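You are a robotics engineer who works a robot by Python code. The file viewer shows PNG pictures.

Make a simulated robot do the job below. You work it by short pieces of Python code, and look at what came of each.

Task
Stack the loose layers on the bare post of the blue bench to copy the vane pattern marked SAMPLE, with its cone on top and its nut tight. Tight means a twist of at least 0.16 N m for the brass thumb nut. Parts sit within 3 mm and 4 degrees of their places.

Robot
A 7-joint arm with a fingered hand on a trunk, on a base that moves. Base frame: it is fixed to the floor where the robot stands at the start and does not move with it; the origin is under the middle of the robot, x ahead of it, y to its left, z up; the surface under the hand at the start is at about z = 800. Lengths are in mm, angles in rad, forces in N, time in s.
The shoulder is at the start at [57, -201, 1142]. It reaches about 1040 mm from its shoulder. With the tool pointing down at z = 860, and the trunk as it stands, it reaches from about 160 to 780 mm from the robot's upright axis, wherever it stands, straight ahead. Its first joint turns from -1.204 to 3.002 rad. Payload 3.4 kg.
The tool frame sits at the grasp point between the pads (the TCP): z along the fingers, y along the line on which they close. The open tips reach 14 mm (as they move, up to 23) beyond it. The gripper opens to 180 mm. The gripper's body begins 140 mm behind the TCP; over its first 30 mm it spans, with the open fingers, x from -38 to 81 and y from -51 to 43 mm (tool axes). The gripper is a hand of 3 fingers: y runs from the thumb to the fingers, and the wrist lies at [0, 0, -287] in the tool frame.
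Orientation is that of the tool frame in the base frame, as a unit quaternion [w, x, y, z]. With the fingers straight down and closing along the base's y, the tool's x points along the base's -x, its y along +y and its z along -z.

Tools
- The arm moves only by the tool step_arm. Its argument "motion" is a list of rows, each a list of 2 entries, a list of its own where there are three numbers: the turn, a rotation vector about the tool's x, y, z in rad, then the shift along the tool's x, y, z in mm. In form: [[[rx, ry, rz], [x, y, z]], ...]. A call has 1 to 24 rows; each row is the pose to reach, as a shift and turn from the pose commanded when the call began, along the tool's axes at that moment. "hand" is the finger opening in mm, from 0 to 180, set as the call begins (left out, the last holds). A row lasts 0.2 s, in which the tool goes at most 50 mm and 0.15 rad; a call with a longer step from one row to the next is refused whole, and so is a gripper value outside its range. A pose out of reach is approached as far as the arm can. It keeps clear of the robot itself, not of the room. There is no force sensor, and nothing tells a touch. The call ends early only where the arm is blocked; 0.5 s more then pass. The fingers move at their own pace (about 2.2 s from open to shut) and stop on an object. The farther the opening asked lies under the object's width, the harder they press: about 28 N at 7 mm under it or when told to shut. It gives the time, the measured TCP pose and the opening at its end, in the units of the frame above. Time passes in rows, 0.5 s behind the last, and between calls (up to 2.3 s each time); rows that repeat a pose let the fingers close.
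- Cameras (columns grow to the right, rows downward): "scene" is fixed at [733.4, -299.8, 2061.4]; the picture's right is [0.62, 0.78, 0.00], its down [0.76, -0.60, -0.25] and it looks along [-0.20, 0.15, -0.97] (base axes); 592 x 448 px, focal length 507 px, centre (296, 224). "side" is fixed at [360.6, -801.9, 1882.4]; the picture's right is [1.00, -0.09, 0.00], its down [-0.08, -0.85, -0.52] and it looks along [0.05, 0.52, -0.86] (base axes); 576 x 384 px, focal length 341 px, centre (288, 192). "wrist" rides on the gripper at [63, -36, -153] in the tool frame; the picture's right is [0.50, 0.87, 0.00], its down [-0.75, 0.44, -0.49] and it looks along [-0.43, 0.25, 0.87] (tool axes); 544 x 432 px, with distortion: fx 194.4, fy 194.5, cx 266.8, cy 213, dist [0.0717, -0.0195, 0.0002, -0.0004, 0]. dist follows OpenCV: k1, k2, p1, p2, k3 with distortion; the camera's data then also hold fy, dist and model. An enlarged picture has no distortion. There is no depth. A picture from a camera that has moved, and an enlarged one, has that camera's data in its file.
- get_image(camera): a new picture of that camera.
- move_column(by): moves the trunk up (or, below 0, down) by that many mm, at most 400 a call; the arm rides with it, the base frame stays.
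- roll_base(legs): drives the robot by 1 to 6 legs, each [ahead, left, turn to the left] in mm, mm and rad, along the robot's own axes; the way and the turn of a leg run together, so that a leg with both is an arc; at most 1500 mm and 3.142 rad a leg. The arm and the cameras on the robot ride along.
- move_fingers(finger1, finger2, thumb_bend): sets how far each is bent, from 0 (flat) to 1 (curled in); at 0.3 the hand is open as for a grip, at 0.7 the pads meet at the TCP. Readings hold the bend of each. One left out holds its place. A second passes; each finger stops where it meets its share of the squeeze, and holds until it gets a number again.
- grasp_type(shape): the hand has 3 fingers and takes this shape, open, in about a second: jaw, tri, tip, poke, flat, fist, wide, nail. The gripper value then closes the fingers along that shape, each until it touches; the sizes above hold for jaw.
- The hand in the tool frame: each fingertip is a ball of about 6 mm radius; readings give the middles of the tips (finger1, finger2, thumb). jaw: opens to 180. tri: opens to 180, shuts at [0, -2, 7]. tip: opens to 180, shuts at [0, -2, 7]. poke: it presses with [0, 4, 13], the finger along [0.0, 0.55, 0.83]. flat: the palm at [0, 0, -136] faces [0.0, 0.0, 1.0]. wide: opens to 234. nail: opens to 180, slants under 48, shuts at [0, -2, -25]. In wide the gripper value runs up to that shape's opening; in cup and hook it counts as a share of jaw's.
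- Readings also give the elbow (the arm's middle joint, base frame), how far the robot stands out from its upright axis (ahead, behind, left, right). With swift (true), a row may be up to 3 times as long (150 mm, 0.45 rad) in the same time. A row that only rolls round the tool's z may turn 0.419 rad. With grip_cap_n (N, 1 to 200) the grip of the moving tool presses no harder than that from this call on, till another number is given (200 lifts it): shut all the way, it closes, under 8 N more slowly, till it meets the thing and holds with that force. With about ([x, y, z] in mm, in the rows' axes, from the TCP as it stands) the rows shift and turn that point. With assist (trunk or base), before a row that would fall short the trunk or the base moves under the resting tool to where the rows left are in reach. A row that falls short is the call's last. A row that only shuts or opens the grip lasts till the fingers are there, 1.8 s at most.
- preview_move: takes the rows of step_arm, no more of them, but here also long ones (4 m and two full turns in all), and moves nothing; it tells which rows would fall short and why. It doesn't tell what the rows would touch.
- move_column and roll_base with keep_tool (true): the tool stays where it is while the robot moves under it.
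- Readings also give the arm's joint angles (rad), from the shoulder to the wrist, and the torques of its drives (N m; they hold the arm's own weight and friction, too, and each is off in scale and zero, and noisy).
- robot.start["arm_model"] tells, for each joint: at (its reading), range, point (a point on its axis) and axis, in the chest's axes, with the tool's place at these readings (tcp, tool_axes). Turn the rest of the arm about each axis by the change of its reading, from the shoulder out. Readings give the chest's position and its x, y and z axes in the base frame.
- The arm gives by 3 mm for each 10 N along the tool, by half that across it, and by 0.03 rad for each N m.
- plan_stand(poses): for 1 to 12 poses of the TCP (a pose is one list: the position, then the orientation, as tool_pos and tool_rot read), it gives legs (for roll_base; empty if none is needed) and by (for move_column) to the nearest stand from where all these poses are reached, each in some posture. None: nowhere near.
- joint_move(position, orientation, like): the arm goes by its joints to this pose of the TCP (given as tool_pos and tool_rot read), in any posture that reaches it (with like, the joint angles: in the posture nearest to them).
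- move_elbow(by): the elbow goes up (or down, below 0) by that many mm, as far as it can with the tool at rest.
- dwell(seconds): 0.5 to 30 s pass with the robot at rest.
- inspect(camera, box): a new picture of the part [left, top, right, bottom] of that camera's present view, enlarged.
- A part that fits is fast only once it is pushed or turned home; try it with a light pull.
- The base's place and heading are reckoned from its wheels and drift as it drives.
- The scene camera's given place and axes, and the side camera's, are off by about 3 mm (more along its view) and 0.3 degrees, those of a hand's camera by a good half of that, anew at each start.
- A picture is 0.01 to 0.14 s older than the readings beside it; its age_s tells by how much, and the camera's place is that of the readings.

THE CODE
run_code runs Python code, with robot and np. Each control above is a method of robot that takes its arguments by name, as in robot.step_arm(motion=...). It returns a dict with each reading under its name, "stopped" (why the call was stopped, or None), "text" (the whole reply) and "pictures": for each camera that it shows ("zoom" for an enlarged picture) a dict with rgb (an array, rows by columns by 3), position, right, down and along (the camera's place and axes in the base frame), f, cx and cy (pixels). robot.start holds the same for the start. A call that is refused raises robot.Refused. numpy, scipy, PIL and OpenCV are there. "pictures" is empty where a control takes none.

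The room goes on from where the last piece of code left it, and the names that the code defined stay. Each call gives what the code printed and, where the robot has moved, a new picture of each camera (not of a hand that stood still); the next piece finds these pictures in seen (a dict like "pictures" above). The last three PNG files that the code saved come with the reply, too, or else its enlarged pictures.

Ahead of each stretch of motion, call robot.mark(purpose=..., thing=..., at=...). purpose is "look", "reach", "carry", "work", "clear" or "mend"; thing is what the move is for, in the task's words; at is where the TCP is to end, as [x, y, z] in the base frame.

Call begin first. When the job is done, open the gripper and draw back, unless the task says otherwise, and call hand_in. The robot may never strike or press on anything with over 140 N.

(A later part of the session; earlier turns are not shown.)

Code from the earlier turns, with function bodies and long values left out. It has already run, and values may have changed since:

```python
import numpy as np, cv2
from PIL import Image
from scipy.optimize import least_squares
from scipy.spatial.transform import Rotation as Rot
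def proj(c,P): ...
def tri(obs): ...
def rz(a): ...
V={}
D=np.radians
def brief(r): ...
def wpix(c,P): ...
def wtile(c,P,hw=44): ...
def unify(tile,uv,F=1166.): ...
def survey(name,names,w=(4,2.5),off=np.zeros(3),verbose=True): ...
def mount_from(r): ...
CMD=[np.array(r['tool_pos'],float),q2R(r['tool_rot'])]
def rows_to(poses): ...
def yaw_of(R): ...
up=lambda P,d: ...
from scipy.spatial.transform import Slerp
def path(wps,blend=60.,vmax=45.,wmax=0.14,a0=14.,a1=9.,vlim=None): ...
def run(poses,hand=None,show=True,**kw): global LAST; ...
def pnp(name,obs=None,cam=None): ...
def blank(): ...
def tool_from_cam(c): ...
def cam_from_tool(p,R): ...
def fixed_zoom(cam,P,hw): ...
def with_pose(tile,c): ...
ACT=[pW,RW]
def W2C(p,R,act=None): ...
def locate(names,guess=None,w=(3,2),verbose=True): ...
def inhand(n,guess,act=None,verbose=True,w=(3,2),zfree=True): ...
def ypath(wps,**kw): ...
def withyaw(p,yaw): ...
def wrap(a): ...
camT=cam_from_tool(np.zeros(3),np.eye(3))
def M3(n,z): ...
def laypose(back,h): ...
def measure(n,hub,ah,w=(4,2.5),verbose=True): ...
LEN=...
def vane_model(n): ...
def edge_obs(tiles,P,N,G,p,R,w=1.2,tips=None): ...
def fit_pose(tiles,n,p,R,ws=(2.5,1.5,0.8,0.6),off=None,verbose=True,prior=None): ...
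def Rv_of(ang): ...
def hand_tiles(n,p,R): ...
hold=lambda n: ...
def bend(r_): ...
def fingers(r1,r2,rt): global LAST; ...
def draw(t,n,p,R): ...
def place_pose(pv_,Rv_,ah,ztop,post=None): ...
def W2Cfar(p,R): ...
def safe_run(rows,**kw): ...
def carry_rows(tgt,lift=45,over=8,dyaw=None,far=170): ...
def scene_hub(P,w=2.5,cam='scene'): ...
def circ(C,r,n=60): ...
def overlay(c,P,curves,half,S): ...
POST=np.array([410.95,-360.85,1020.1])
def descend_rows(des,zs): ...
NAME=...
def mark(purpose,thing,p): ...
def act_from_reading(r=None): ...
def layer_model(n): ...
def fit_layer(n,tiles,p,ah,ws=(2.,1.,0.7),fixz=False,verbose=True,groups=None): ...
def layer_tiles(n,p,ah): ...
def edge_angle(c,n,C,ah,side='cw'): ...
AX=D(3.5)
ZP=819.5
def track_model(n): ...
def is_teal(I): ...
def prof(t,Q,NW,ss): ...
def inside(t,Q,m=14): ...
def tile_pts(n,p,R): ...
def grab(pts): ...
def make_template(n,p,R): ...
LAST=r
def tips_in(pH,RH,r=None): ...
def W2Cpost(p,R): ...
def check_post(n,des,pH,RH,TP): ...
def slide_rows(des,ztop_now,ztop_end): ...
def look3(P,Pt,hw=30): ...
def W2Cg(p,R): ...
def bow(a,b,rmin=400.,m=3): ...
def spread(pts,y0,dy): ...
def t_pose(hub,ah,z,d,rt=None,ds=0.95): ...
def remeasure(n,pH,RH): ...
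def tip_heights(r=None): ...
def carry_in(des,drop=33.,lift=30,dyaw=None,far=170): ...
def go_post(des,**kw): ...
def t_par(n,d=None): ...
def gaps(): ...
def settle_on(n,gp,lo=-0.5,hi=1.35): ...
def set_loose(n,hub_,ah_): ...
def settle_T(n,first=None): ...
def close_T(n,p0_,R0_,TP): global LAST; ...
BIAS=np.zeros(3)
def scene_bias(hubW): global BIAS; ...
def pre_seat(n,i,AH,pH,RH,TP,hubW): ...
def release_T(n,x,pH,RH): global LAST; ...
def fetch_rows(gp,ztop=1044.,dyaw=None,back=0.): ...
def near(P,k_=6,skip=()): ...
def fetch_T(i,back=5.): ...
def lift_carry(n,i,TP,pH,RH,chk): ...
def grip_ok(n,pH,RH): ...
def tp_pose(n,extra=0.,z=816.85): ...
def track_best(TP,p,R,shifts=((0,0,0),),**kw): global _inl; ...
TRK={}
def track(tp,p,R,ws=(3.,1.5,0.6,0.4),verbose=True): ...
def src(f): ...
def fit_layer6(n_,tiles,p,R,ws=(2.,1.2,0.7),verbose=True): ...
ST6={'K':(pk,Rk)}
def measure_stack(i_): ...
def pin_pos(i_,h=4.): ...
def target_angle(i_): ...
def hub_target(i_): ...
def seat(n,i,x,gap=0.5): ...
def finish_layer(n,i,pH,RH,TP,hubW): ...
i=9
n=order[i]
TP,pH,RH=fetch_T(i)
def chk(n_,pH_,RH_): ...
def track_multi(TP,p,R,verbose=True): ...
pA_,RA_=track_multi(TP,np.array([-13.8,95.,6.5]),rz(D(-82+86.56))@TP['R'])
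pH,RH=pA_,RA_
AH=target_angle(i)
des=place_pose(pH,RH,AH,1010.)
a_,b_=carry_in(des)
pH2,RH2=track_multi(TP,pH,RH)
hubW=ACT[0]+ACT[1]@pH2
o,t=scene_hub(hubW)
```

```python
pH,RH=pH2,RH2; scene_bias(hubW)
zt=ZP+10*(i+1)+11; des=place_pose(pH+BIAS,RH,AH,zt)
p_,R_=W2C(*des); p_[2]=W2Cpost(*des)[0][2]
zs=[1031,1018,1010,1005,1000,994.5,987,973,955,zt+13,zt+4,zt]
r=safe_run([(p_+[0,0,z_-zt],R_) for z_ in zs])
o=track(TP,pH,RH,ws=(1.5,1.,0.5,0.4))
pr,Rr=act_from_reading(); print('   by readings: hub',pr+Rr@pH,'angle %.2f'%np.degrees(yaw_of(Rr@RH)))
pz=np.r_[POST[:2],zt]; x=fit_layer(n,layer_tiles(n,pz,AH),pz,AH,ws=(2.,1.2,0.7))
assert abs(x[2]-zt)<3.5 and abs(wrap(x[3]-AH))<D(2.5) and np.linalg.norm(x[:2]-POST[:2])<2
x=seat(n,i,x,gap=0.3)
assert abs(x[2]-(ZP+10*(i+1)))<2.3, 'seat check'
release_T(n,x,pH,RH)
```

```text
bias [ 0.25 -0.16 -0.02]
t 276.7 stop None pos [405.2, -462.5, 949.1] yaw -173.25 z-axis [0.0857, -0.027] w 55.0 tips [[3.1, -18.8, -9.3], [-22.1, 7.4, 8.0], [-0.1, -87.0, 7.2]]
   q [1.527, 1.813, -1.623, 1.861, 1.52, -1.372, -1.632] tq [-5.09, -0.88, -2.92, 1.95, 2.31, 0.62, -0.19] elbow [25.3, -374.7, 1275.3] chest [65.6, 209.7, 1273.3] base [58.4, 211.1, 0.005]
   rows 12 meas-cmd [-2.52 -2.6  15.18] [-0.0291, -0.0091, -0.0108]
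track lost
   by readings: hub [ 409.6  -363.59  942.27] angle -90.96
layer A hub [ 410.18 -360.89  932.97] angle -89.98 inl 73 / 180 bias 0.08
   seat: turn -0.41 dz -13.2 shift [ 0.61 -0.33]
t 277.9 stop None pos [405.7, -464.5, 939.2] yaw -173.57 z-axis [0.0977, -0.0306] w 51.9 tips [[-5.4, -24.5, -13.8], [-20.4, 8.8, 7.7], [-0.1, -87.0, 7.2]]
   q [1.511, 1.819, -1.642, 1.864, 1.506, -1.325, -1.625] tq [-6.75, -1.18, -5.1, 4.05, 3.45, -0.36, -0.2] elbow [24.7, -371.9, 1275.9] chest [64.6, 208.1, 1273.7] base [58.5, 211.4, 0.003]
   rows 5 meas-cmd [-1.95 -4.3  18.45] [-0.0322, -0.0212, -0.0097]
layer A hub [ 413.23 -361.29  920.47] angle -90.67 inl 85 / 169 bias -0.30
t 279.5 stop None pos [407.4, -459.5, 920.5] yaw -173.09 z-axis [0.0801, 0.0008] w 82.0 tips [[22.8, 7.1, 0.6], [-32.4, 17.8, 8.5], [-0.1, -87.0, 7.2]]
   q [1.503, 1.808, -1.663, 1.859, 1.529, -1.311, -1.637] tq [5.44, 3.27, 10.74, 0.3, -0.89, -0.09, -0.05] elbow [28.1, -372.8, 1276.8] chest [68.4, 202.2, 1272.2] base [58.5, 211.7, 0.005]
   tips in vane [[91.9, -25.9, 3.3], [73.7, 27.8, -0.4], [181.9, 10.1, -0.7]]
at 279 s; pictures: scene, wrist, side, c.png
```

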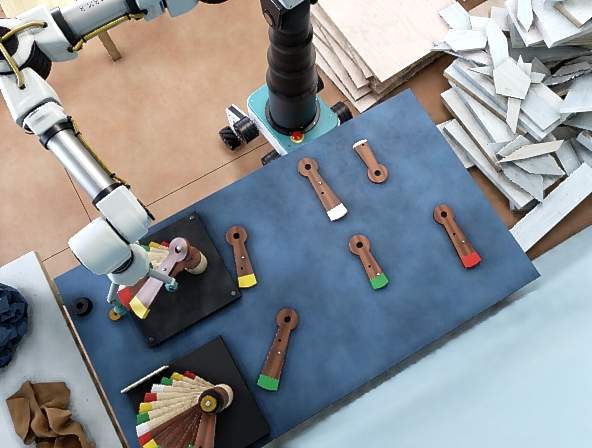

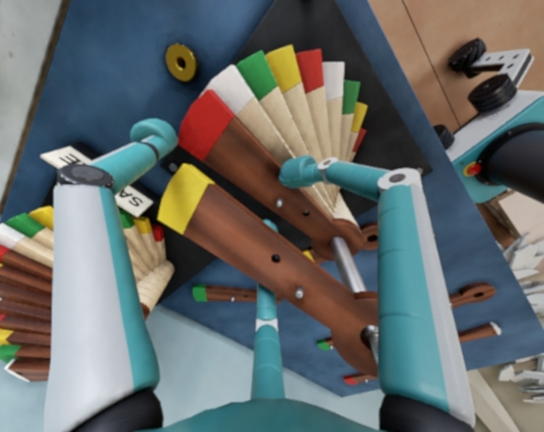

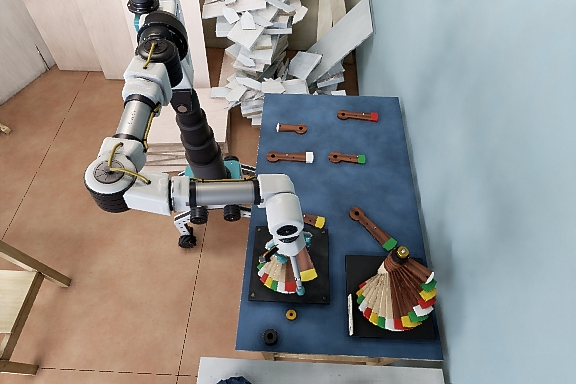

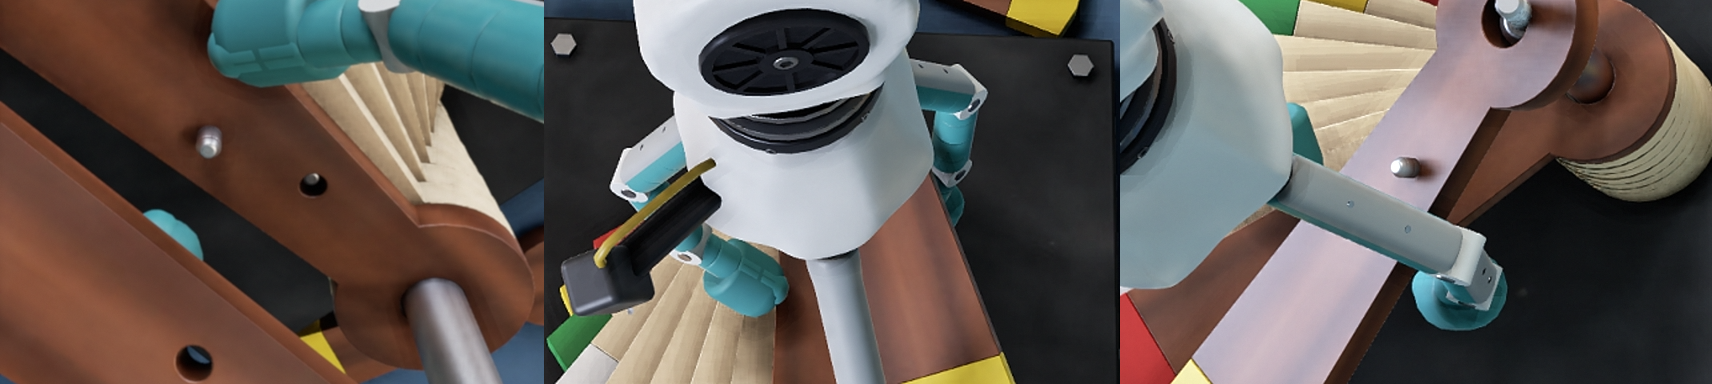

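```python
print(LAST['text'])
Pm=np.array([420,-440,980.])
tC=fixed_zoom('scene',Pm,60); tS=fixed_zoom('side',Pm,50)
Image.fromarray(tC['rgb']).resize((1184,896),Image.LANCZOS).save('a.png'); Image.fromarray(tS['rgb']).resize((1152,768),Image.LANCZOS).save('b.png')
w_=robot.inspect(camera='wrist',box=[140,130,440,400])['pictures']['zoom']
Image.fromarray(w_['rgb']).resize((w_['rgb'].shape[1]*2,w_['rgb'].shape[0]*2),Image.LANCZOS).save('c.png'); print(w_['rgb'].shape)
```

```text
t: 279.5
tool_pos: [407.4, -459.5, 920.5]
tool_rot: [0.04, -0.06, 0.997, -0.002]
width: 82.0
shape: fingers
bend: [0.64, 0.57, 0.34]
fingertips: [[22.8, 7.1, 0.6], [-32.4, 17.8, 8.5], [-0.1, -87.0, 7.2]]
joint angles: [1.503, 1.808, -1.663, 1.859, 1.529, -1.311, -1.637]
joint torques: [5.44, 3.27, 10.74, 0.3, -0.89, -0.09, -0.05]
elbow: [28.1, -372.8, 1276.8]
trunk travel left (down, up): [-382.0, 161.0]
robot x, y, heading: [58.5, 211.7, 0.005]
stands out: [406.0, 291.0, 263.0, 765.0]
chest position: [68.4, 202.2, 1272.2]
chest axes: [[0.9997, 0.0011, -0.0229], [-0.0009, 1.0, 0.0069], [0.0229, -0.0069, 0.9997]]
(435, 544, 3)
at 279 s; pictures: a.png, b.png, c.png
```

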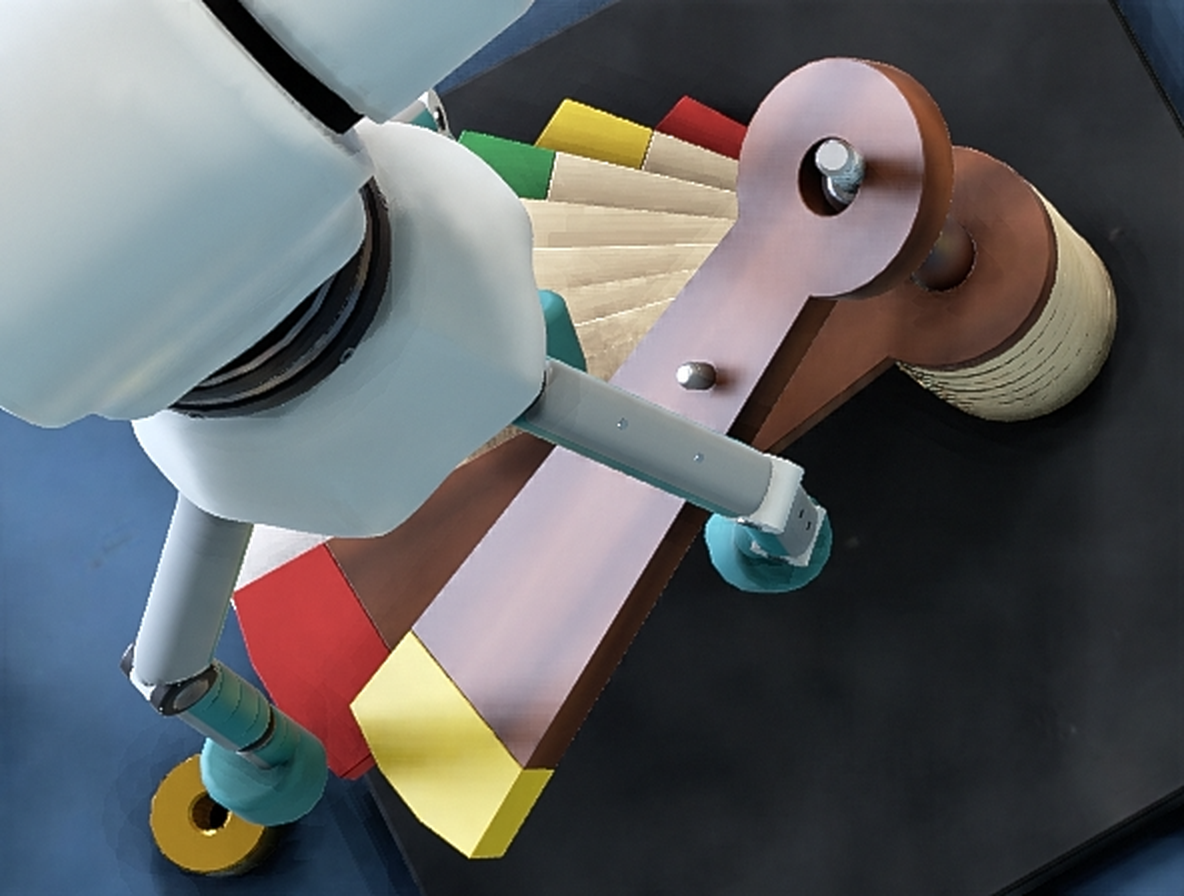

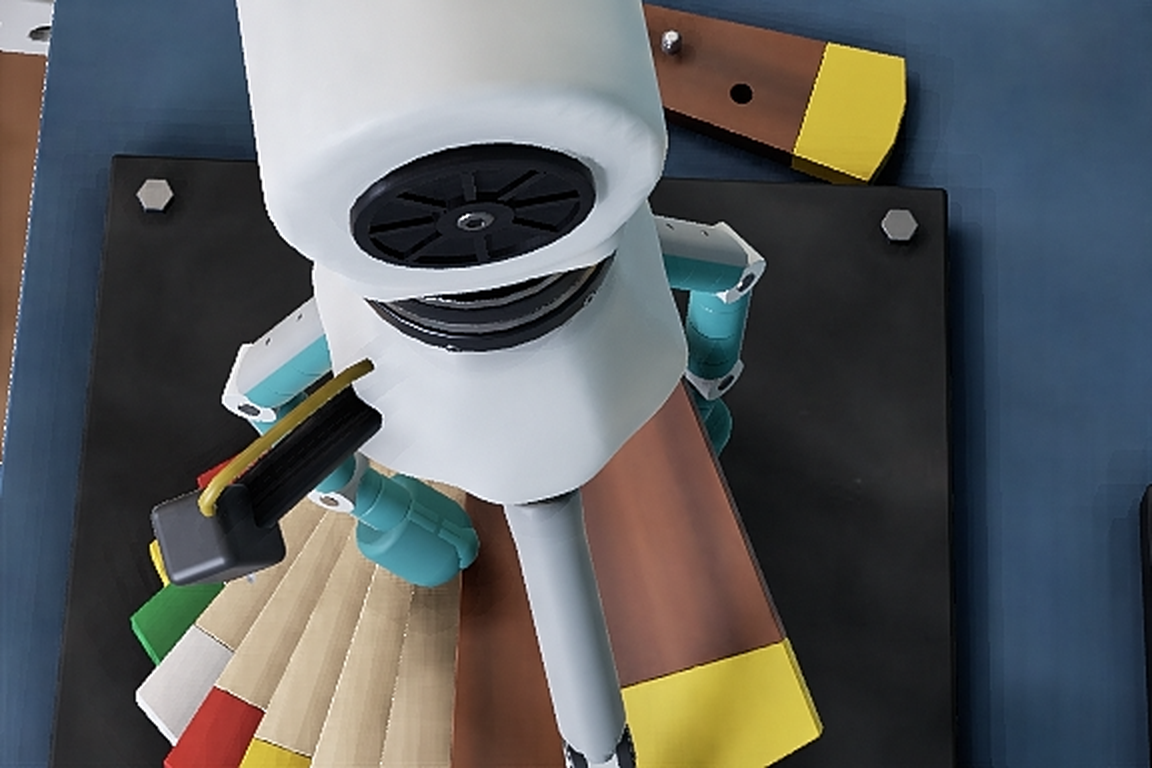

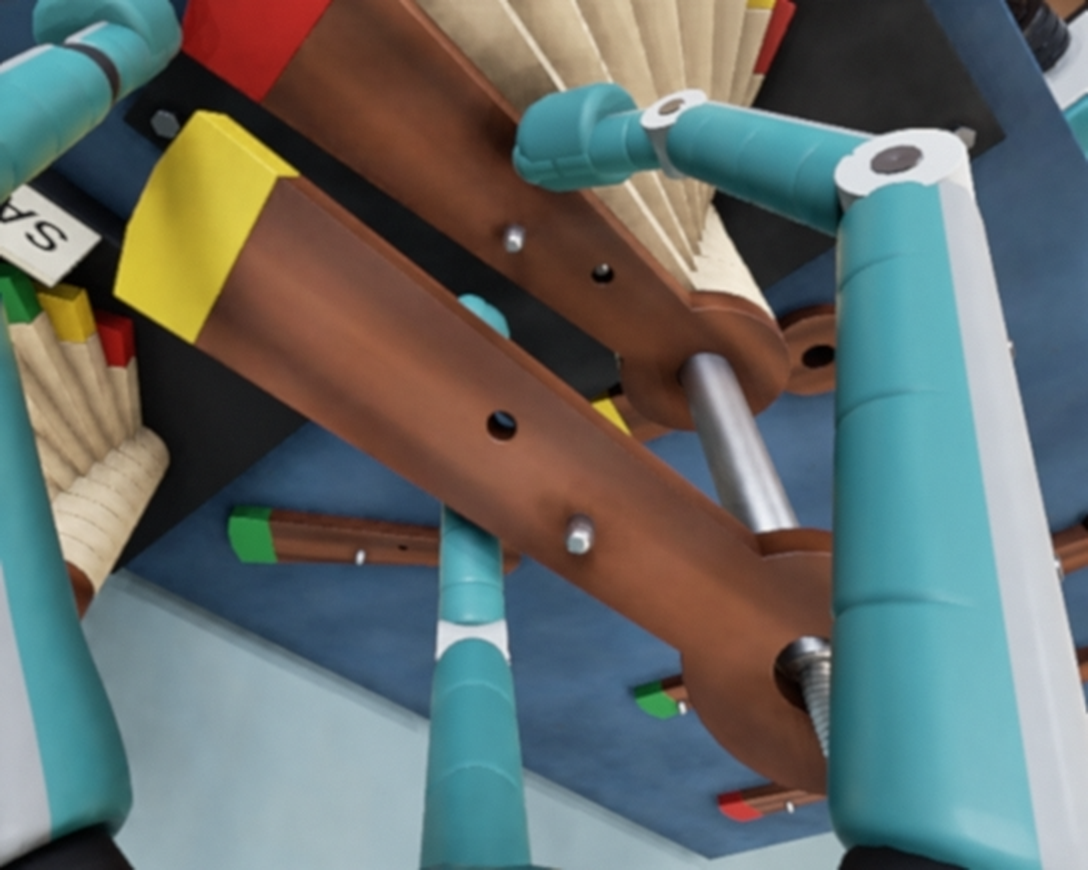

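```python
pr,Rr=act_from_reading()
print(pr)
try: locate(near(np.r_[POST[:2],0],7,skip=('A',)),(pr,Rr),w=(5,2.5))
except Exception as e: print('locate failed',e)
cw=with_pose(w_,cam_from_tool(*ACT))
# hand-picked points (2x pictures): corners of the paint line, hub hole centre, small hole
L_=LEN['A']
def vp(x,side): return np.array([x,12.1+x*np.tan(D(7.7)) if side>0 else -12-x*np.tan(D(.8)),0])
axv=np.array([np.cos(AX),np.sin(AX),0])
def paint(side):
    xs=np.linspace(100,190,901); pts=np.array([vp(x_,side) for x_ in xs]); return pts[np.argmin(abs(pts@axv-(L_-28)))]
obs=[(tC,(829,177),np.zeros(3)),(tC,(412,631),paint(-1)),(tC,(524,768),paint(1)),
     (cw,(501,425),np.array([V['A']['rh'],0,0])),(cw,(278,177),paint(-1)),(cw,(195,342),paint(1)),
     (tS,(781,641),paint(1))]
def f(y):
    R_=Rot.from_euler('ZYX',y[3:]).as_matrix()
    return np.concatenate([proj(c_,y[:3]+R_@P_)-(np.array(uv_)/2-0.25) for c_,uv_,P_ in obs])
s=least_squares(f,[411,-362,1008,D(-75),D(15),0],loss='soft_l1')
print(s.x[:3],np.degrees(s.x[3:]),s.fun.round(1))
pA6=s.x[:3]; RA6=Rot.from_euler('ZYX',s.x[3:]).as_matrix()
blank()
```

```text
[ 407.7 -456.1  922. ]
locate w63 ['Hhub', 'Phole', 'Ehub'] rms px 0.01 
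   tool [ 406.92 -455.49  921.46] yaw -172.70 z [0.0794, 0.0011] vs guess [-0.78  0.61 -0.54] [-0.0003, 0.0007, 0.0008]
[ 408.4  -365.28 1003.68] [-80.74  23.86  15.33] [ 0.2 -1.1 -0.2 -0.1  0.4  1.6  1.4  1.5  0.4 -1.8 -0.3 -0.2  1.3  1.3]
at 279 s; pictures: c.png
```

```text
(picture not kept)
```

```python
def fit6(n_,tiles,p,R,ws=(2.5,1.5,1.,0.7),verbose=True,thr=0.9):
    """any pose, any cameras; only edges whose side wall is hidden, and holes"""
    P,N,G=layer_model(n_); L=LEN[n_]
    ax=np.array([np.cos(AX),np.sin(AX),0]); ay=np.array([-ax[1],ax[0],0])
    P=list(P);N=list(N);G=list(G)
    for y in np.arange(-18,18.1,1.): P.append(ax*(L-28)+ay*y);N.append(ax);G.append('paint')
    for t in np.arange(0,360,8):
        e=np.array([np.cos(D(t)),np.sin(D(t)),0]); P.append(8.45*e);N.append(-e);G.append('hub')
    P=np.array(P);N=np.array(N);G=np.array(G); p=np.array(p,float)
    for w in ws:
        ss=np.arange(-w-0.3,w+0.301,0.05); ii=[];rays=[];C=[];src_=[]
        for k_,t in enumerate(tiles):
            Q=p+P@R.T; v=t['position']-Q; v/=np.linalg.norm(v,axis=1)[:,None]
            vis=(np.einsum('ij,ij->i',v,N@R.T)<0.0)|np.isin(G,['hole','paint','hub'])
            jj=np.where(inside(t,Q)&vis)[0]
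            if not len(jj): continue
            Gr,teal=prof(t,Q[jj],N[jj]@R.T,ss); m=np.linalg.norm(Gr,axis=2)
            for a_,i_ in enumerate(jj):
                j=m[a_].argmax()
                if 1<j<len(ss)-2 and m[a_,j]>thr and not teal[a_]:
                    d=Q[i_]+(R@N[i_])*ss[j]-t['position']; ii.append(i_); rays.append(d/np.linalg.norm(d)); C.append(t['position']); src_.append(k_)
        ii=np.array(ii);rays=np.array(rays);C=np.array(C);src_=np.array(src_)
        def f(y):
            R2=Rot.from_rotvec(y[3:6]).as_matrix()@R; p2=p+y[:3]
            Y=(C+rays*(((p2-C)@R2[:,2])/(rays@R2[:,2]))[:,None]-p2)@R2
            return np.einsum('ij,ij->i',Y-P[ii],N[ii])
        s=least_squares(f,np.zeros(6),loss='cauchy',f_scale=max(0.1,w/6),x_scale=[1,1,1,.02,.02,.02])
        R=Rot.from_rotvec(s.x[3:6]).as_matrix()@R; p=p+s.x[:3]
    if verbose: print('fit6',n_,p,np.degrees(Rot.from_matrix(R).as_euler('ZYX')).round(2),'inl',[(int((abs(s.fun[src_==k_])<0.25).sum()),int((src_==k_).sum())) for k_ in range(len(tiles))])
    return p,R
def wrist_tiles(n_,p,R,xs=None):
    g=cam_from_tool(*ACT); out=[]
    for x_ in xs or (10,55,100,LEN[n_]-25):
        t=wtile(g,p+R@[x_,x_*0.06,0],hw=46)
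        if t is not None: out.append(with_pose(t,g))
    return out
tW_=wrist_tiles('A',pA6,RA6); tF=[fixed_zoom('scene',pA6+RA6@[25,0,0],44),fixed_zoom('scene',pA6+RA6@[125,0,0],44),fixed_zoom('side',pA6+RA6@[125,0,0],40)]
p1,R1=fit6('A',tW_,pA6,RA6); p2,R2=fit6('A',tF,pA6,RA6); pA6,RA6=fit6('A',tW_+tF,p1,R1)
nA=RA6[:,2]; print('tilt',np.degrees(np.arccos(nA[2])),'downhill az',np.degrees(np.arctan2(nA[1],nA[0])),'hole bottom centre',pA6-10*nA-POST)
T2=lambda P_:ACT[1].T@(P_-ACT[0])
for nm_,o_ in (('f2 knuckle1',[(tS,np.array([742,270])/2),(tC,np.array([780,495])/2),(cw,np.array([472,637])/2)]),('f1 knuckle1',[(tS,np.array([245,385])/2),(cw,np.array([900,180])/2)]),('f1 knuckle2',[(tS,np.array([330,488])/2),(cw,np.array([672,130])/2)]),('thumb k1',[(tC,np.array([168,680])/2),(tS,np.array([597,765])/2)])):
    Pk,e_=tri(o_); t_=T2(Pk); print(nm_,Pk,'tool',t_,'r',np.linalg.norm(t_[:2]),np.round(e_,1),'vane',RA6.T@(Pk-pA6))
print([(RA6.T@(ACT[0]+ACT[1]@np.array(t)-pA6)).round(1).tolist() for t in LAST['fingertips']],[(ACT[0]+ACT[1]@np.array(t)).round(1).tolist() for t in LAST['fingertips']])
blank()
```

```text
fit6 A [ 408.63 -365.22 1002.62] [-80.32  23.7   16.48] inl [(34, 45), (52, 54), (59, 61), (58, 58)]
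fit6 A [ 409.72 -365.4  1005.16] [-81.27  24.12  14.75] inl [(107, 142), (107, 114), (53, 88)]
fit6 A [ 408.63 -364.59 1002.84] [-80.88  23.14  15.31] inl [(16, 45), (31, 55), (38, 61), (57, 59), (73, 145), (105, 114), (61, 86)]
tilt 27.51367313736233 downhill az -115.73707266738994 hole bottom centre [ -0.31   0.42 -26.13]
f2 knuckle1 [ 457.68 -414.51  993.31] tool [-61.04  33.59 -67.55] r 69.67645366965479 [1.8 1.5 0.4] vane [56.22 42.69  2.48]
f1 knuckle1 [ 336.19 -428.7   980.26] tool [ 61.91  34.98 -64.19] r 71.10616283170711 [0.9 0.9] vane [ 56.53 -78.89  21.18]
f1 knuckle2 [ 354.22 -450.75  961.5 ] tool [ 48.36  11.   -44.09] r 49.59240953130519 [0.7 0.7] vane [ 86.54 -67.09  10.1 ]
thumb k1 [ 410.3  -536.67  998.64] tool [  0.86 -81.64 -76.75] r 81.64582021955523 [0.5 0.5] vane [158.13  -8.08  67.54]
[[108.1, -49.0, -33.2], [101.3, 3.1, -54.6], [196.8, -20.6, -6.1]] [[383.5, -451.3, 919.0], [437.4, -433.7, 915.4], [418.6, -541.8, 915.1]]
at 279 s; pictures: c.png
```

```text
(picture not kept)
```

```python
def finger_pts(r_,az_,zt=None):
    zt=zt if zt is not None else np.interp(r_,[6,25,35,55,75,88,96],[7,8.4,8.8,9.5,8.9,7.9,7])
    B=np.array([25.,-135.]); Tt=np.array([r_,zt]); d=np.linalg.norm(Tt-B); d=min(d,163.9); u=(Tt-B)/np.linalg.norm(Tt-B)
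    a_=(81**2-83**2+d*d)/(2*d); K=B+a_*u+np.sqrt(81**2-a_*a_)*np.array([u[1],-u[0]])
    pts=[];rad=[]
    for t in np.linspace(0,1,12): pts.append(B+(K-B)*t); rad.append(11)
    for t in np.linspace(0,1,18): pts.append(K+(Tt-K)*t); rad.append(10 if t<0.9 else 6.5)
    pts=np.array(pts); return np.c_[pts[:,0]*np.cos(D(az_)),pts[:,0]*np.sin(D(az_)),pts[:,1]],np.array(rad)
def vane_dist(n_,Q):
    """distance of points (vane frame) to the vane's body"""
    q=Q@rz(AX); L=LEN[n_]
    hub=np.linalg.norm(q[:,:2],axis=1)-26
    dy=(abs(q[:,1])-(12.05+q[:,0]*np.tan(D(4.25))))*0.997; dx=np.maximum(q[:,0]-(L-np.maximum(0,abs(q[:,1])-7)*0.2),-q[:,0])
    bl=np.where((dx>0)&(dy>0),np.hypot(dx,dy),np.maximum(dx,dy))
    d2=np.minimum(hub,bl); dz=abs(q[:,2]+5)-5
    return np.where((d2>0)&(dz>0),np.hypot(d2,dz),np.maximum(d2,dz))
def clear_hand(p,R,rs,parts):
    out={}
    for nm_,r_,az_ in zip(('f1','f2','th'),rs,(30,150,270)):
        P_,rad=finger_pts(r_,az_); Wp=p+P_@R.T
        for key,(n_,pp,RR) in parts.items():
            out[nm_+key]=float((vane_dist(n_,(Wp-pp)@RR)-rad).min())
        dp=np.hypot(np.maximum(np.linalg.norm(Wp[:,:2]-POST[:2],axis=1)-8,0),np.maximum(Wp[:,2]-POST[2],0))-rad; out[nm_+'post']=float(dp.min())
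    return out
parts={'A':('A',pA6,RA6),'N':('N',*ST6['N']),'K':('K',*ST6['K'])}
print({k_:round(v,1) for k_,v in clear_hand(*ACT,(25,37,87),parts).items()})
print({k_:round(v,1) for k_,v in clear_hand(*ACT,(60,60,87),parts).items()})
def tilted_T(pv,Rv,n_,extra=0.,depth=3.,rt=87.):
    d=LEN[n_]+4.5-rt-0.5+extra
    p,R=t_pose(np.zeros(3),0.,8.6-depth,d,rt=88,ds=0.65)
    return pv+Rv@p,Rv@R
gT=tilted_T(pA6,RA6,'A'); gB=tilted_T(pA6,RA6,'A',extra=7.)
print(gT[0],gT[1][:,2],np.degrees(Rot.from_matrix(ACT[1].T@gB[1]).magnitude()))
keep=list(CMD)
for off in ([0,0,0],[8,-6,0],[12,-10,0]):
    w1=(ACT[0]*0.5+gB[0]*0.5+off,Slerp([0,1],Rot.from_matrix([ACT[1],gB[1]]))(0.5).as_matrix())
    CMD[0],CMD[1]=ACT[0].copy(),ACT[1].copy(); rw=path([w1,gB],blend=20,vmax=12,wmax=0.09,a0=4,a1=3); CMD[0],CMD[1]=keep
    cl=[clear_hand(*q_,(60,60,87),parts) for q_ in rw]
    print(off,len(rw),{k_:round(min(c_[k_] for c_ in cl),1) for k_ in cl[0]})
```

```text
{'f1A': 35.3, 'f1N': -1.4, 'f1K': 7.4, 'f1post': 70.9, 'f2A': 0.0, 'f2N': 8.9, 'f2K': 21.6, 'f2post': 50.1, 'thA': 7.2, 'thN': 5.5, 'thK': 20.7, 'thpost': 106.8}
{'f1A': 58.2, 'f1N': 29.6, 'f1K': 21.3, 'f1post': 75.4, 'f2A': 10.0, 'f2N': 26.2, 'f2K': 35.9, 'f2post': 49.7, 'thA': 7.2, 'thN': 5.5, 'thK': 20.7, 'thpost': 106.8}
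[ 426.74 -451.81  972.33] [ 0.2   0.42 -0.88] 26.19022832456629
[0, 0, 0] 9 {'f1A': 26.7, 'f1N': 27.0, 'f1K': 21.3, 'f1post': 66.2, 'f2A': 9.9, 'f2N': 27.5, 'f2K': 37.5, 'f2post': 50.9, 'thA': 2.1, 'thN': 6.0, 'thK': 21.6, 'thpost': 109.1}
[8, -6, 0] 9 {'f1A': 26.7, 'f1N': 23.1, 'f1K': 20.1, 'f1post': 66.2, 'f2A': 10.2, 'f2N': 27.9, 'f2K': 37.9, 'f2post': 51.5, 'thA': 2.1, 'thN': 6.0, 'thK': 21.9, 'thpost': 109.4}
[12, -10, 0] 9 {'f1A': 26.7, 'f1N': 21.2, 'f1K': 19.3, 'f1post': 66.2, 'f2A': 10.4, 'f2N': 28.0, 'f2K': 38.0, 'f2post': 51.7, 'thA': 2.1, 'thN': 6.0, 'thK': 22.0, 'thpost': 109.4}
at 279 s; pictures: none, as the robot has not moved
```

```python
mark('mend',NAME['A'],W2C(*gT)[0])
r=robot.move_fingers(finger1=bend(58),finger2=bend(58)); LAST=r; brief(r)
pr,Rr=act_from_reading()
locate(near(np.r_[POST[:2],0],7,skip=('A',)),(pr,Rr),w=(5,2.5))
def seeA(p,R,ws=(3.5,2.,1.,0.7)):
    tW_=wrist_tiles('A',p,R); tF=[fixed_zoom('scene',p+R@[25,0,0],44),fixed_zoom('scene',p+R@[125,0,0],44),fixed_zoom('side',p+R@[125,0,0],40)]
    p1,R1=fit6('A',tW_,p,R,ws=ws); p2,R2=fit6('A',tF,p,R,ws=ws)
    Image.fromarray(np.hstack([tF[0]['rgb'][32:416],tF[1]['rgb'][32:416],tF[2]['rgb']])).save('c.png')
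    return (p1,R1),(p2,R2)
aw,af=seeA(pA6,RA6)
```

```text
t 280.4 stop None pos [407.5, -459.8, 920.6] yaw -173.10 z-axis [0.0799, 0.0028] w 111.8 tips [[49.1, 29.0, 7.3], [-49.4, 28.8, 7.4], [-0.1, -87.0, 7.2]]
   q [1.503, 1.808, -1.663, 1.857, 1.531, -1.311, -1.639] tq [4.73, 2.71, 10.45, 0.62, -0.95, -0.03, -0.01] elbow [28.1, -372.8, 1276.8] chest [68.8, 202.3, 1272.3] base [58.5, 211.5, 0.003]
locate w64 ['Hhub', 'Phole', 'Ehub', 'Chole'] rms px 0.04 
   tool [ 407.22 -455.78  921.48] yaw -172.69 z [0.0795, 0.0026] vs guess [-0.58  0.62 -0.62] [-0.0008, 0.0004, 0.0011]
fit6 A [ 408.81 -365.22 1002.41] [-80.32  23.68  16.34] inl [(38, 54), (42, 45), (52, 53), (59, 59)]
fit6 A [ 409.62 -365.32 1004.87] [-81.24  24.02  14.72] inl [(102, 150), (106, 118), (51, 84)]
at 280 s; pictures: scene, wrist, side, c.png
```

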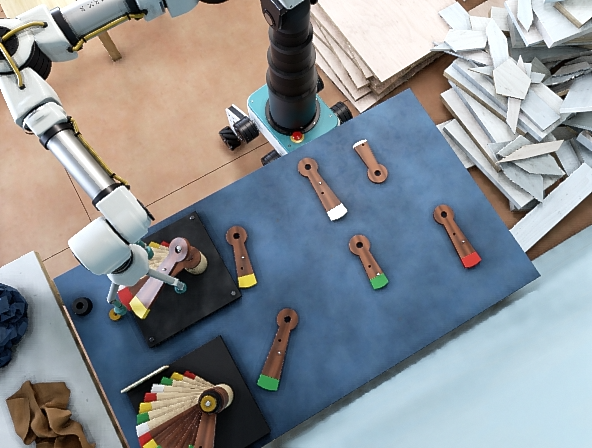

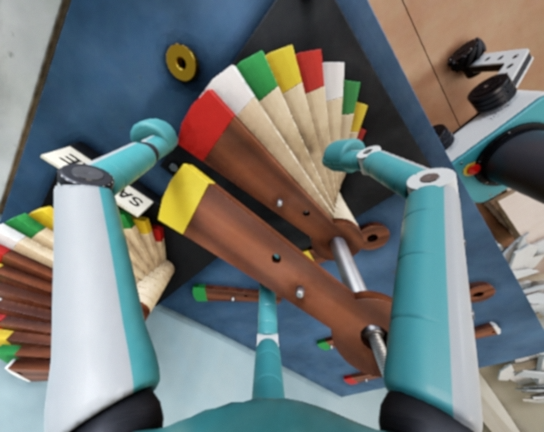

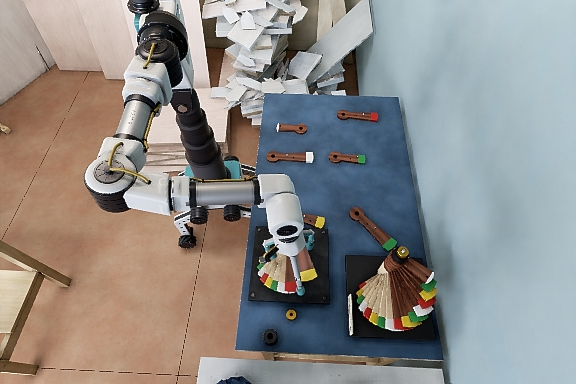

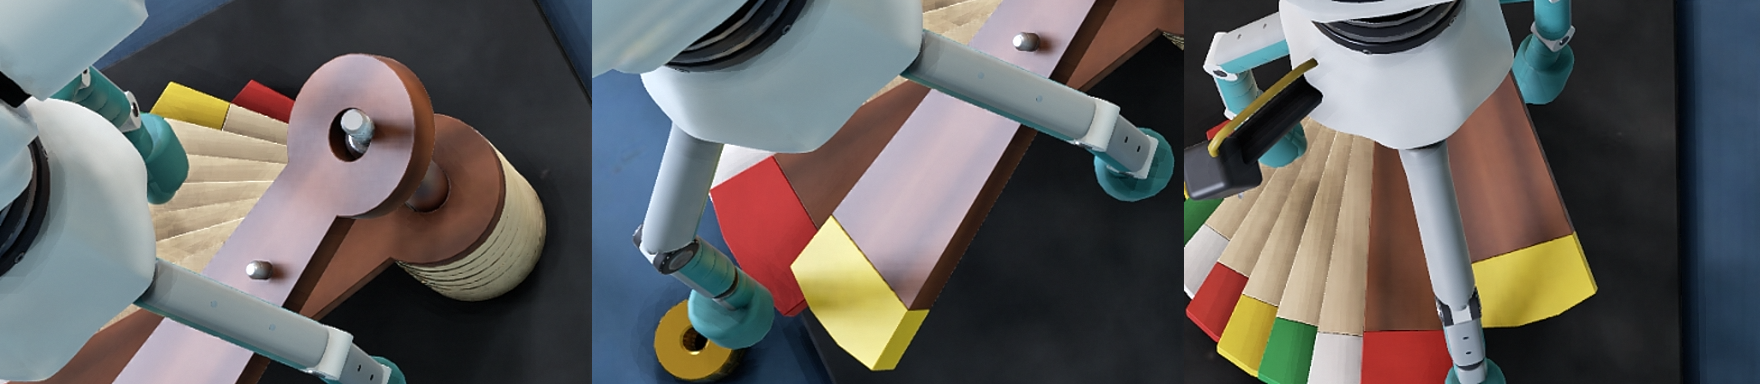

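```python
pA6=aw[0]*0.6+af[0]*0.4; RA6=Slerp([0,1],Rot.from_matrix([aw[1],af[1]]))(0.4).as_matrix()
parts['A']=('A',pA6,RA6)
gB=tilted_T(pA6,RA6,'A',extra=9.)
w1=(ACT[0]*0.5+gB[0]*0.5+[2,-7,0],Slerp([0,1],Rot.from_matrix([ACT[1],gB[1]]))(0.5).as_matrix())
rw=path([W2C(*w1),W2C(*gB)],blend=20,vmax=12,wmax=0.09,a0=4,a1=3)
toW=lambda q_:(q_[0]-CMD[0]+ACT[0],q_[1]@CMD[1].T@ACT[1])
cl=[clear_hand(*toW(q_),(58,58,87),parts) for q_ in rw]; print(len(rw),{k_:round(min(c_[k_] for c_ in cl),1) for k_ in cl[0]})
assert min(min(c_.values()) for c_ in cl)>3
r=safe_run(rw)
pr,Rr=act_from_reading()
try: locate(near(np.r_[POST[:2],0],7,skip=('A',)),(pr,Rr),w=(5,2.5))
except Exception as e: print('locate failed'); ACT[0],ACT[1]=pr,Rr
aw,af=seeA(pA6,RA6)
pT=ACT[1].T@(aw[0]-ACT[0]); RT_=ACT[1].T@aw[1]; print(pT); tips_in(pT,RT_)
o=track(TP,pT,RT_,ws=(2.,1.,.5,.4)); tips_in(*o)
blank()
```

```text
9 {'f1A': 25.0, 'f1N': 23.4, 'f1K': 19.0, 'f1post': 67.3, 'f2A': 8.3, 'f2N': 26.4, 'f2K': 36.7, 'f2post': 52.0, 'thA': 3.8, 'thN': 5.9, 'thK': 21.9, 'thpost': 110.1}
t 283.3 stop None pos [427.9, -463.3, 967.0] yaw -174.08 z-axis [0.1986, 0.4324] w 111.8 tips [[49.1, 29.0, 7.3], [-49.4, 28.8, 7.4], [-0.1, -87.0, 7.2]]
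   q [1.592, 1.71, -1.611, 1.372, 2.066, -1.487, -2.1] tq [5.67, 1.41, 10.28, 0.98, -0.57, -0.09, 0.01] elbow [62.6, -374.6, 1271.8] chest [68.3, 201.0, 1273.5] base [58.5, 211.5, 0.003]
   rows 9 meas-cmd [-1.82  1.29 -0.63] [-0.0021, 0.0002, 0.0024]
locate failed
fit6 A [ 408.03 -364.41 1001.8 ] [-80.45  23.72  16.19] inl [(107, 130), (87, 97), (78, 85), (66, 66)]
fit6 A [ 409.99 -365.52 1006.22] [-81.34  24.34  15.35] inl [(137, 177), (110, 139), (8, 16)]
[  0.45 102.8    8.16]
   tips in vane [[76.4, -44.4, 0.9], [71.1, 53.9, -0.6], [189.5, 11.2, -0.7]]
track A hub [  0.68 102.34   7.36] ang -86.61 pitch 0.60 roll -0.16 inl 184 / 400 med 0.030
   tips in vane [[76.1, -44.0, -0.6], [70.4, 54.3, -0.9], [189.0, 12.0, -1.8]]
at 283 s; pictures: scene, wrist, side, c.png
```

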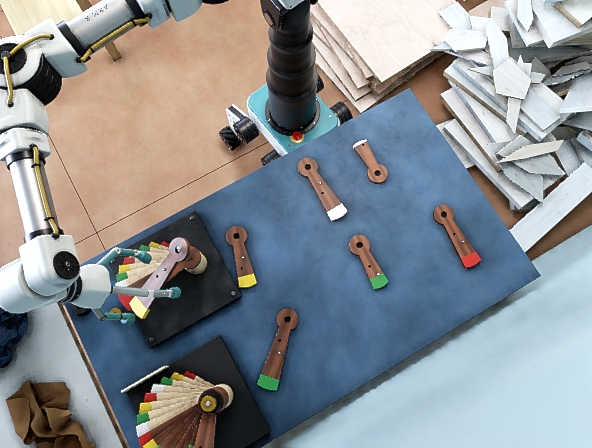

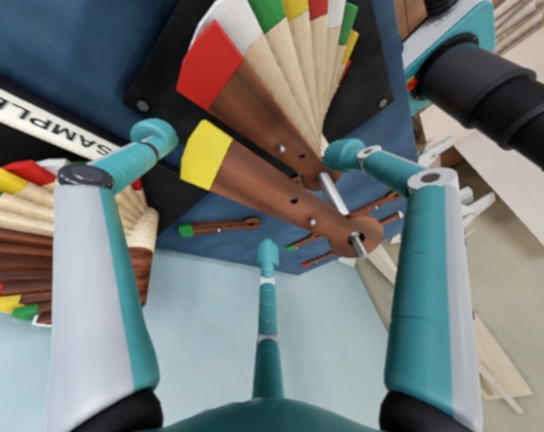

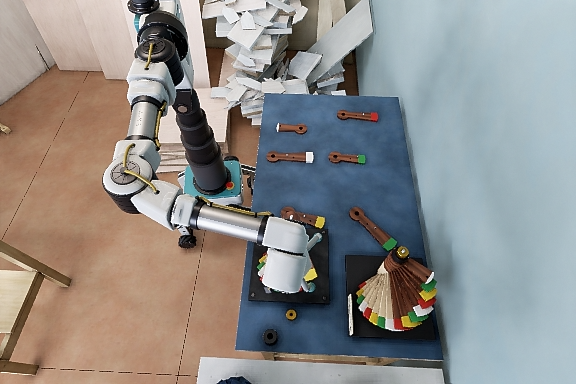

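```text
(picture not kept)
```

```python
pT,RT_=o
r=robot.move_fingers(finger1=bend(34.5),finger2=bend(34.5)); LAST=r; brief(r)
dv=np.array([pT[0],pT[1]-94.9,pT[2]-6.0]); print(dv)
r=safe_run([(CMD[0]+CMD[1]@(dv*f_),CMD[1].copy()) for f_ in (0.45,0.85,1.0)])
o=track_multi(TP,pT-dv,RT_); tips_in(*o)
tl=[wtile(camT,np.array(t),hw=40)['rgb'] for t in LAST['fingertips']]
Image.fromarray(np.hstack(tl)).save('c.png')
```

```text
t 284.2 stop None pos [427.7, -463.4, 966.8] yaw -174.08 z-axis [0.1986, 0.4324] w 94.9 tips [[31.1, 18.1, 7.1], [-31.2, 18.1, 7.6], [-0.1, -87.0, 7.2]]
   q [1.592, 1.71, -1.611, 1.372, 2.066, -1.487, -2.1] tq [6.22, 1.12, 10.03, 0.78, -0.5, -0.06, 0.0] elbow [62.6, -374.6, 1271.8] chest [68.4, 201.0, 1273.5] base [58.5, 211.5, 0.003]
[0.68 7.44 1.36]
t 285.2 stop None pos [426.9, -455.9, 969.5] yaw -174.19 z-axis [0.2012, 0.4284] w 95.3 tips [[31.1, 18.1, 7.1], [-31.2, 18.1, 7.6], [0.1, -88.0, 7.3]]
   q [1.59, 1.728, -1.604, 1.412, 2.063, -1.478, -2.077] tq [5.43, 1.54, 10.44, 1.02, -0.51, -0.07, 0.01] elbow [59.1, -375.5, 1271.7] chest [68.5, 200.9, 1273.5] base [58.5, 211.5, 0.003]
   rows 3 meas-cmd [-0.96  1.5   0.29] [-0.006, -0.0014, -0.0006]
track A hub [ 0.48 94.91  5.76] ang -86.75 pitch 0.49 roll 0.17 inl 197 / 400 med 0.025
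   tips in vane [[78.4, -26.2, -2.1], [74.9, 36.0, -2.4], [182.6, 10.8, -3.1]]
at 285 s; pictures: scene, wrist, side, c.png
```

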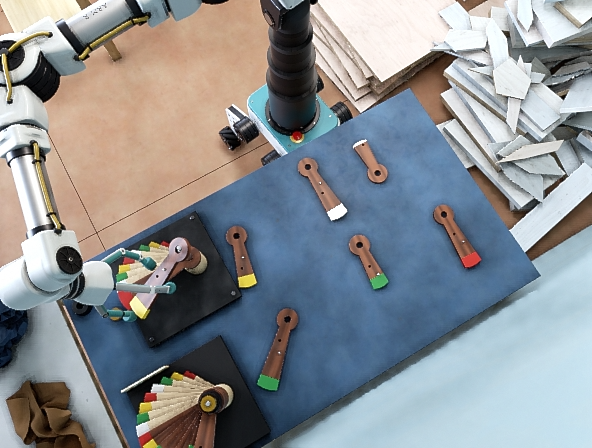

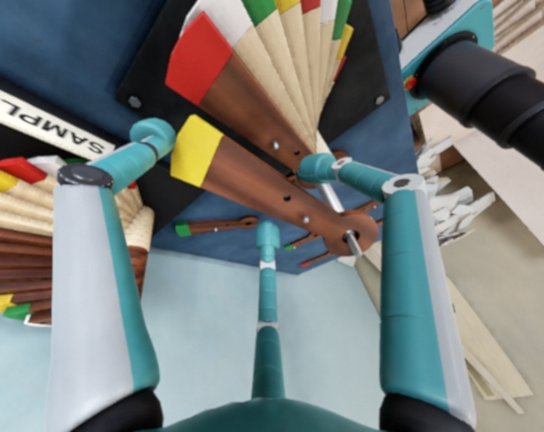

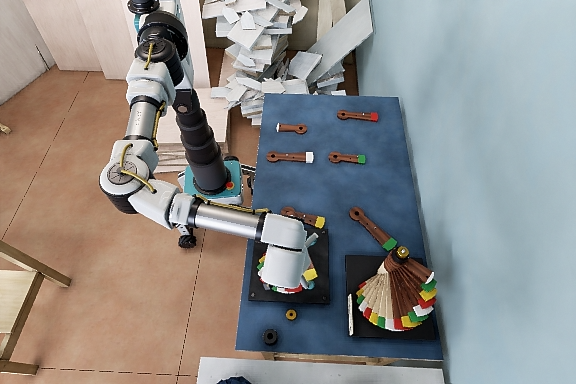

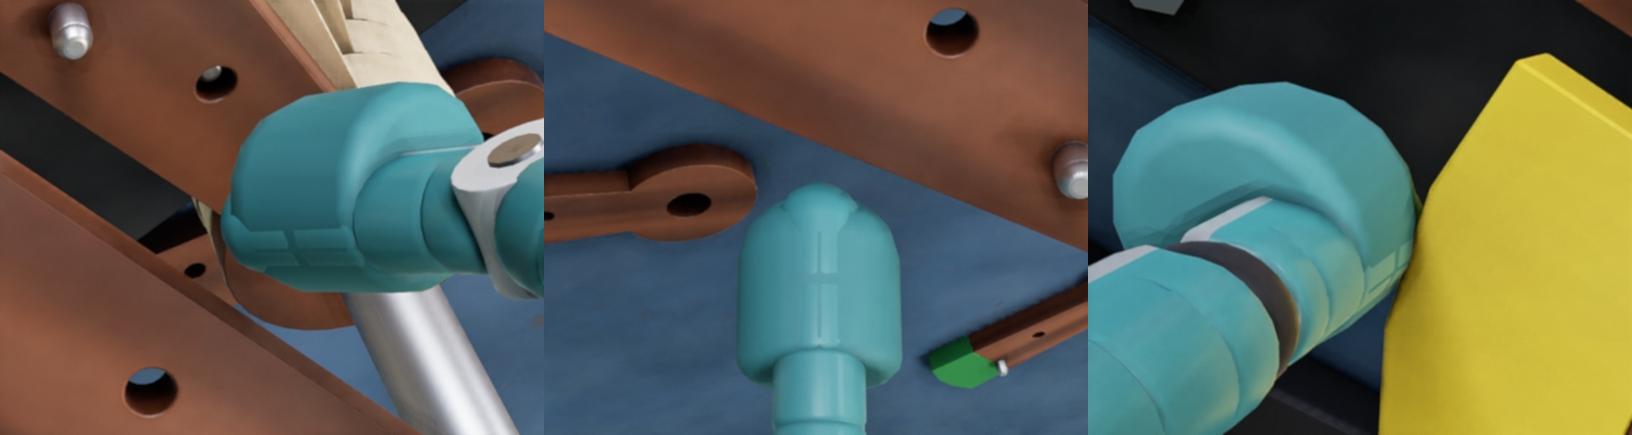

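```python
pT,RT_=o
d_,rs,rt=t_par(n,pT[1]); print(rs)
r=robot.move_fingers(finger1=bend(rs-9),finger2=bend(rs-9)); LAST=r; brief(r)
pH,RH=track_multi(TP,pT,RT_); tips_in(pH,RH); grip_ok(n,pH,RH)
blank()
```

```text
28.348775020234832
t 286.4 stop None pos [426.6, -456.2, 969.7] yaw -174.08 z-axis [0.1986, 0.4324] w 86.4 tips [[21.7, 11.4, 9.1], [-21.7, 11.4, 8.7], [0.1, -88.0, 7.3]]
   q [1.59, 1.726, -1.604, 1.408, 2.066, -1.482, -2.079] tq [4.95, 1.31, 9.57, 0.27, -1.14, 0.26, -0.01] elbow [59.4, -375.4, 1271.6] chest [68.7, 201.5, 1273.1] base [58.4, 211.6, 0.003]
track A hub [ 0.43 93.3   6.66] ang -86.92 pitch 0.46 roll 0.49 inl 171 / 400 med 0.025
   tips in vane [[82.9, -16.8, -3.2], [80.6, 26.5, -2.5], [181.0, 10.1, -2.0]]
   thumb to end 4.3 ok
at 286 s; pictures: scene, wrist, side, c.png
```

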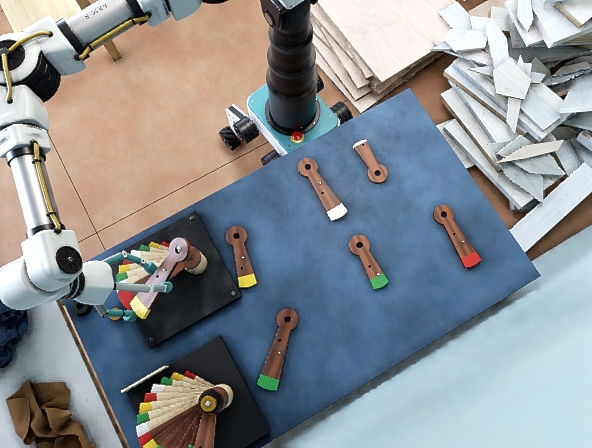

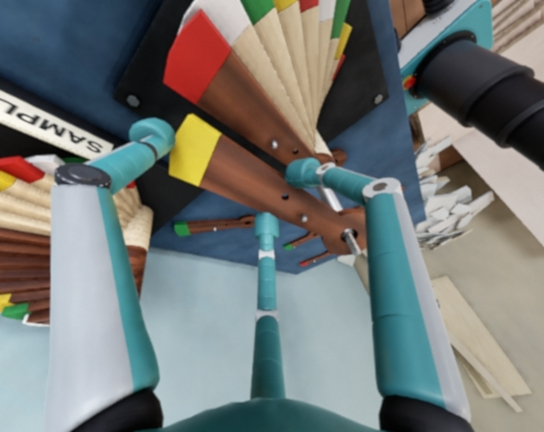

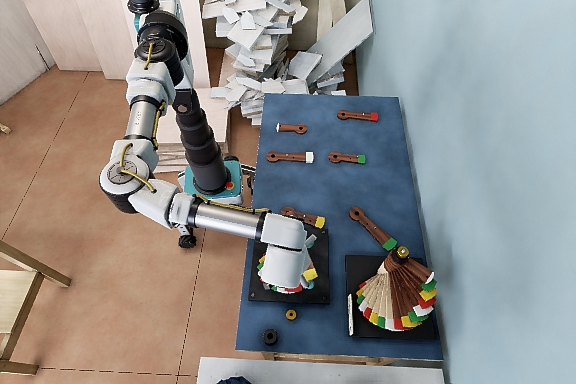

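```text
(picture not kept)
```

```python
AH=target_angle(i); des=place_pose(pH,RH,AH,1010.); tg=W2Cpost(*des)
ct=pH+RH@[0,0,-5.]
c0=CMD[0]+CMD[1]@ct; c1=tg[0]+tg[1]@ct+[0,0,6]; print(c0,c1)
sl=Slerp([0,1],Rot.from_matrix([CMD[1],tg[1]]))
rw=[]
for f_ in (0.03,0.09,0.18,0.3,0.44,0.59,0.73,0.86,0.95,1.0):
    R_=sl(f_).as_matrix(); rw.append((c0+(c1-c0)*f_-R_@ct,R_))
rw+=[up(tg,3),tg]
r=safe_run(rw)
pH,RH=track_multi(TP,pH,RH)
pH,RH,hubW=check_post(n,des,pH,RH,TP); tips_in(pH,RH); scene_bias(hubW)
measure_stack(8)
blank()
```

```text
[ 411.07 -368.84  995.84] [ 411.3  -365.51 1008.7 ]
t 289.3 stop None pos [412.9, -457.8, 1014.1] yaw -177.83 z-axis [0.0098, 0.0082] w 86.5 tips [[21.7, 11.4, 9.1], [-21.7, 11.4, 8.7], [0.1, -88.0, 7.3]]
   q [1.618, 1.751, -1.508, 1.813, 1.587, -1.648, -1.543] tq [6.02, 0.96, 10.57, 1.1, -1.07, -0.01, 0.03] elbow [51.0, -377.5, 1276.0] chest [68.4, 201.0, 1274.4] base [58.5, 211.5, 0.003]
   rows 12 meas-cmd [-2.48  0.97  0.43] [0.0003, -0.0011, -0.0017]
track A hub [ 0.46 93.04  7.17] ang -86.90 pitch 0.61 roll 0.32 inl 147 / 400 med 0.026
locate w66 ['Phub', 'Ehub', 'Mhub', 'Chole'] rms px 0.08 
   tool [ 414.61 -453.24 1015.44] yaw -177.46 z [0.009, 0.0068] vs guess [-1.09  0.84 -0.53] [-0.0011, -0.0003, -0.0026]
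track A hub [ 0.46 93.04  7.18] ang -86.89 pitch 0.62 roll 0.33 inl 144 / 400 med 0.026
   hub W [ 410.09 -360.26 1008.85] minus post [-0.86  0.59] angle -90.57 tilt [-0.18  0.23]
   scene [-1.14  0.15] 8.52 0.8333333333333334
   tips in vane [[82.6, -16.8, -2.9], [80.3, 26.6, -2.2], [180.7, 10.2, -2.0]]
   bias [ 0.24 -0.34 -0.  ]
layer6 N hub [ 411.49 -359.44  910.01] angle -97.85 tip up -3.83 deg, ccw edge up -6.66 deg inl 350 / 495
   off sample: 0.15 deg, hub z +0.51
at 289 s; pictures: scene, wrist, side, c.png
```

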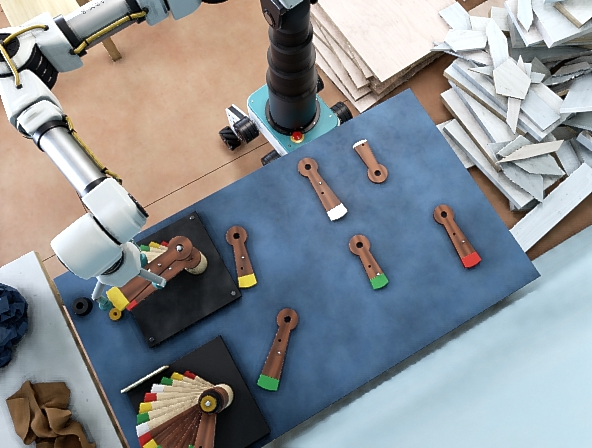

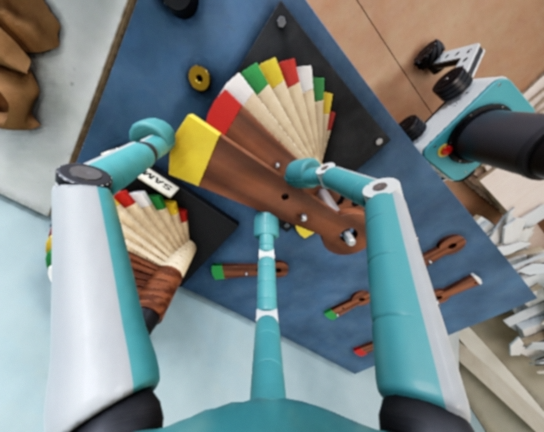

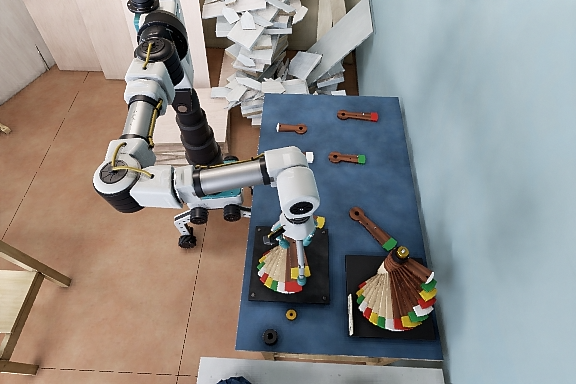

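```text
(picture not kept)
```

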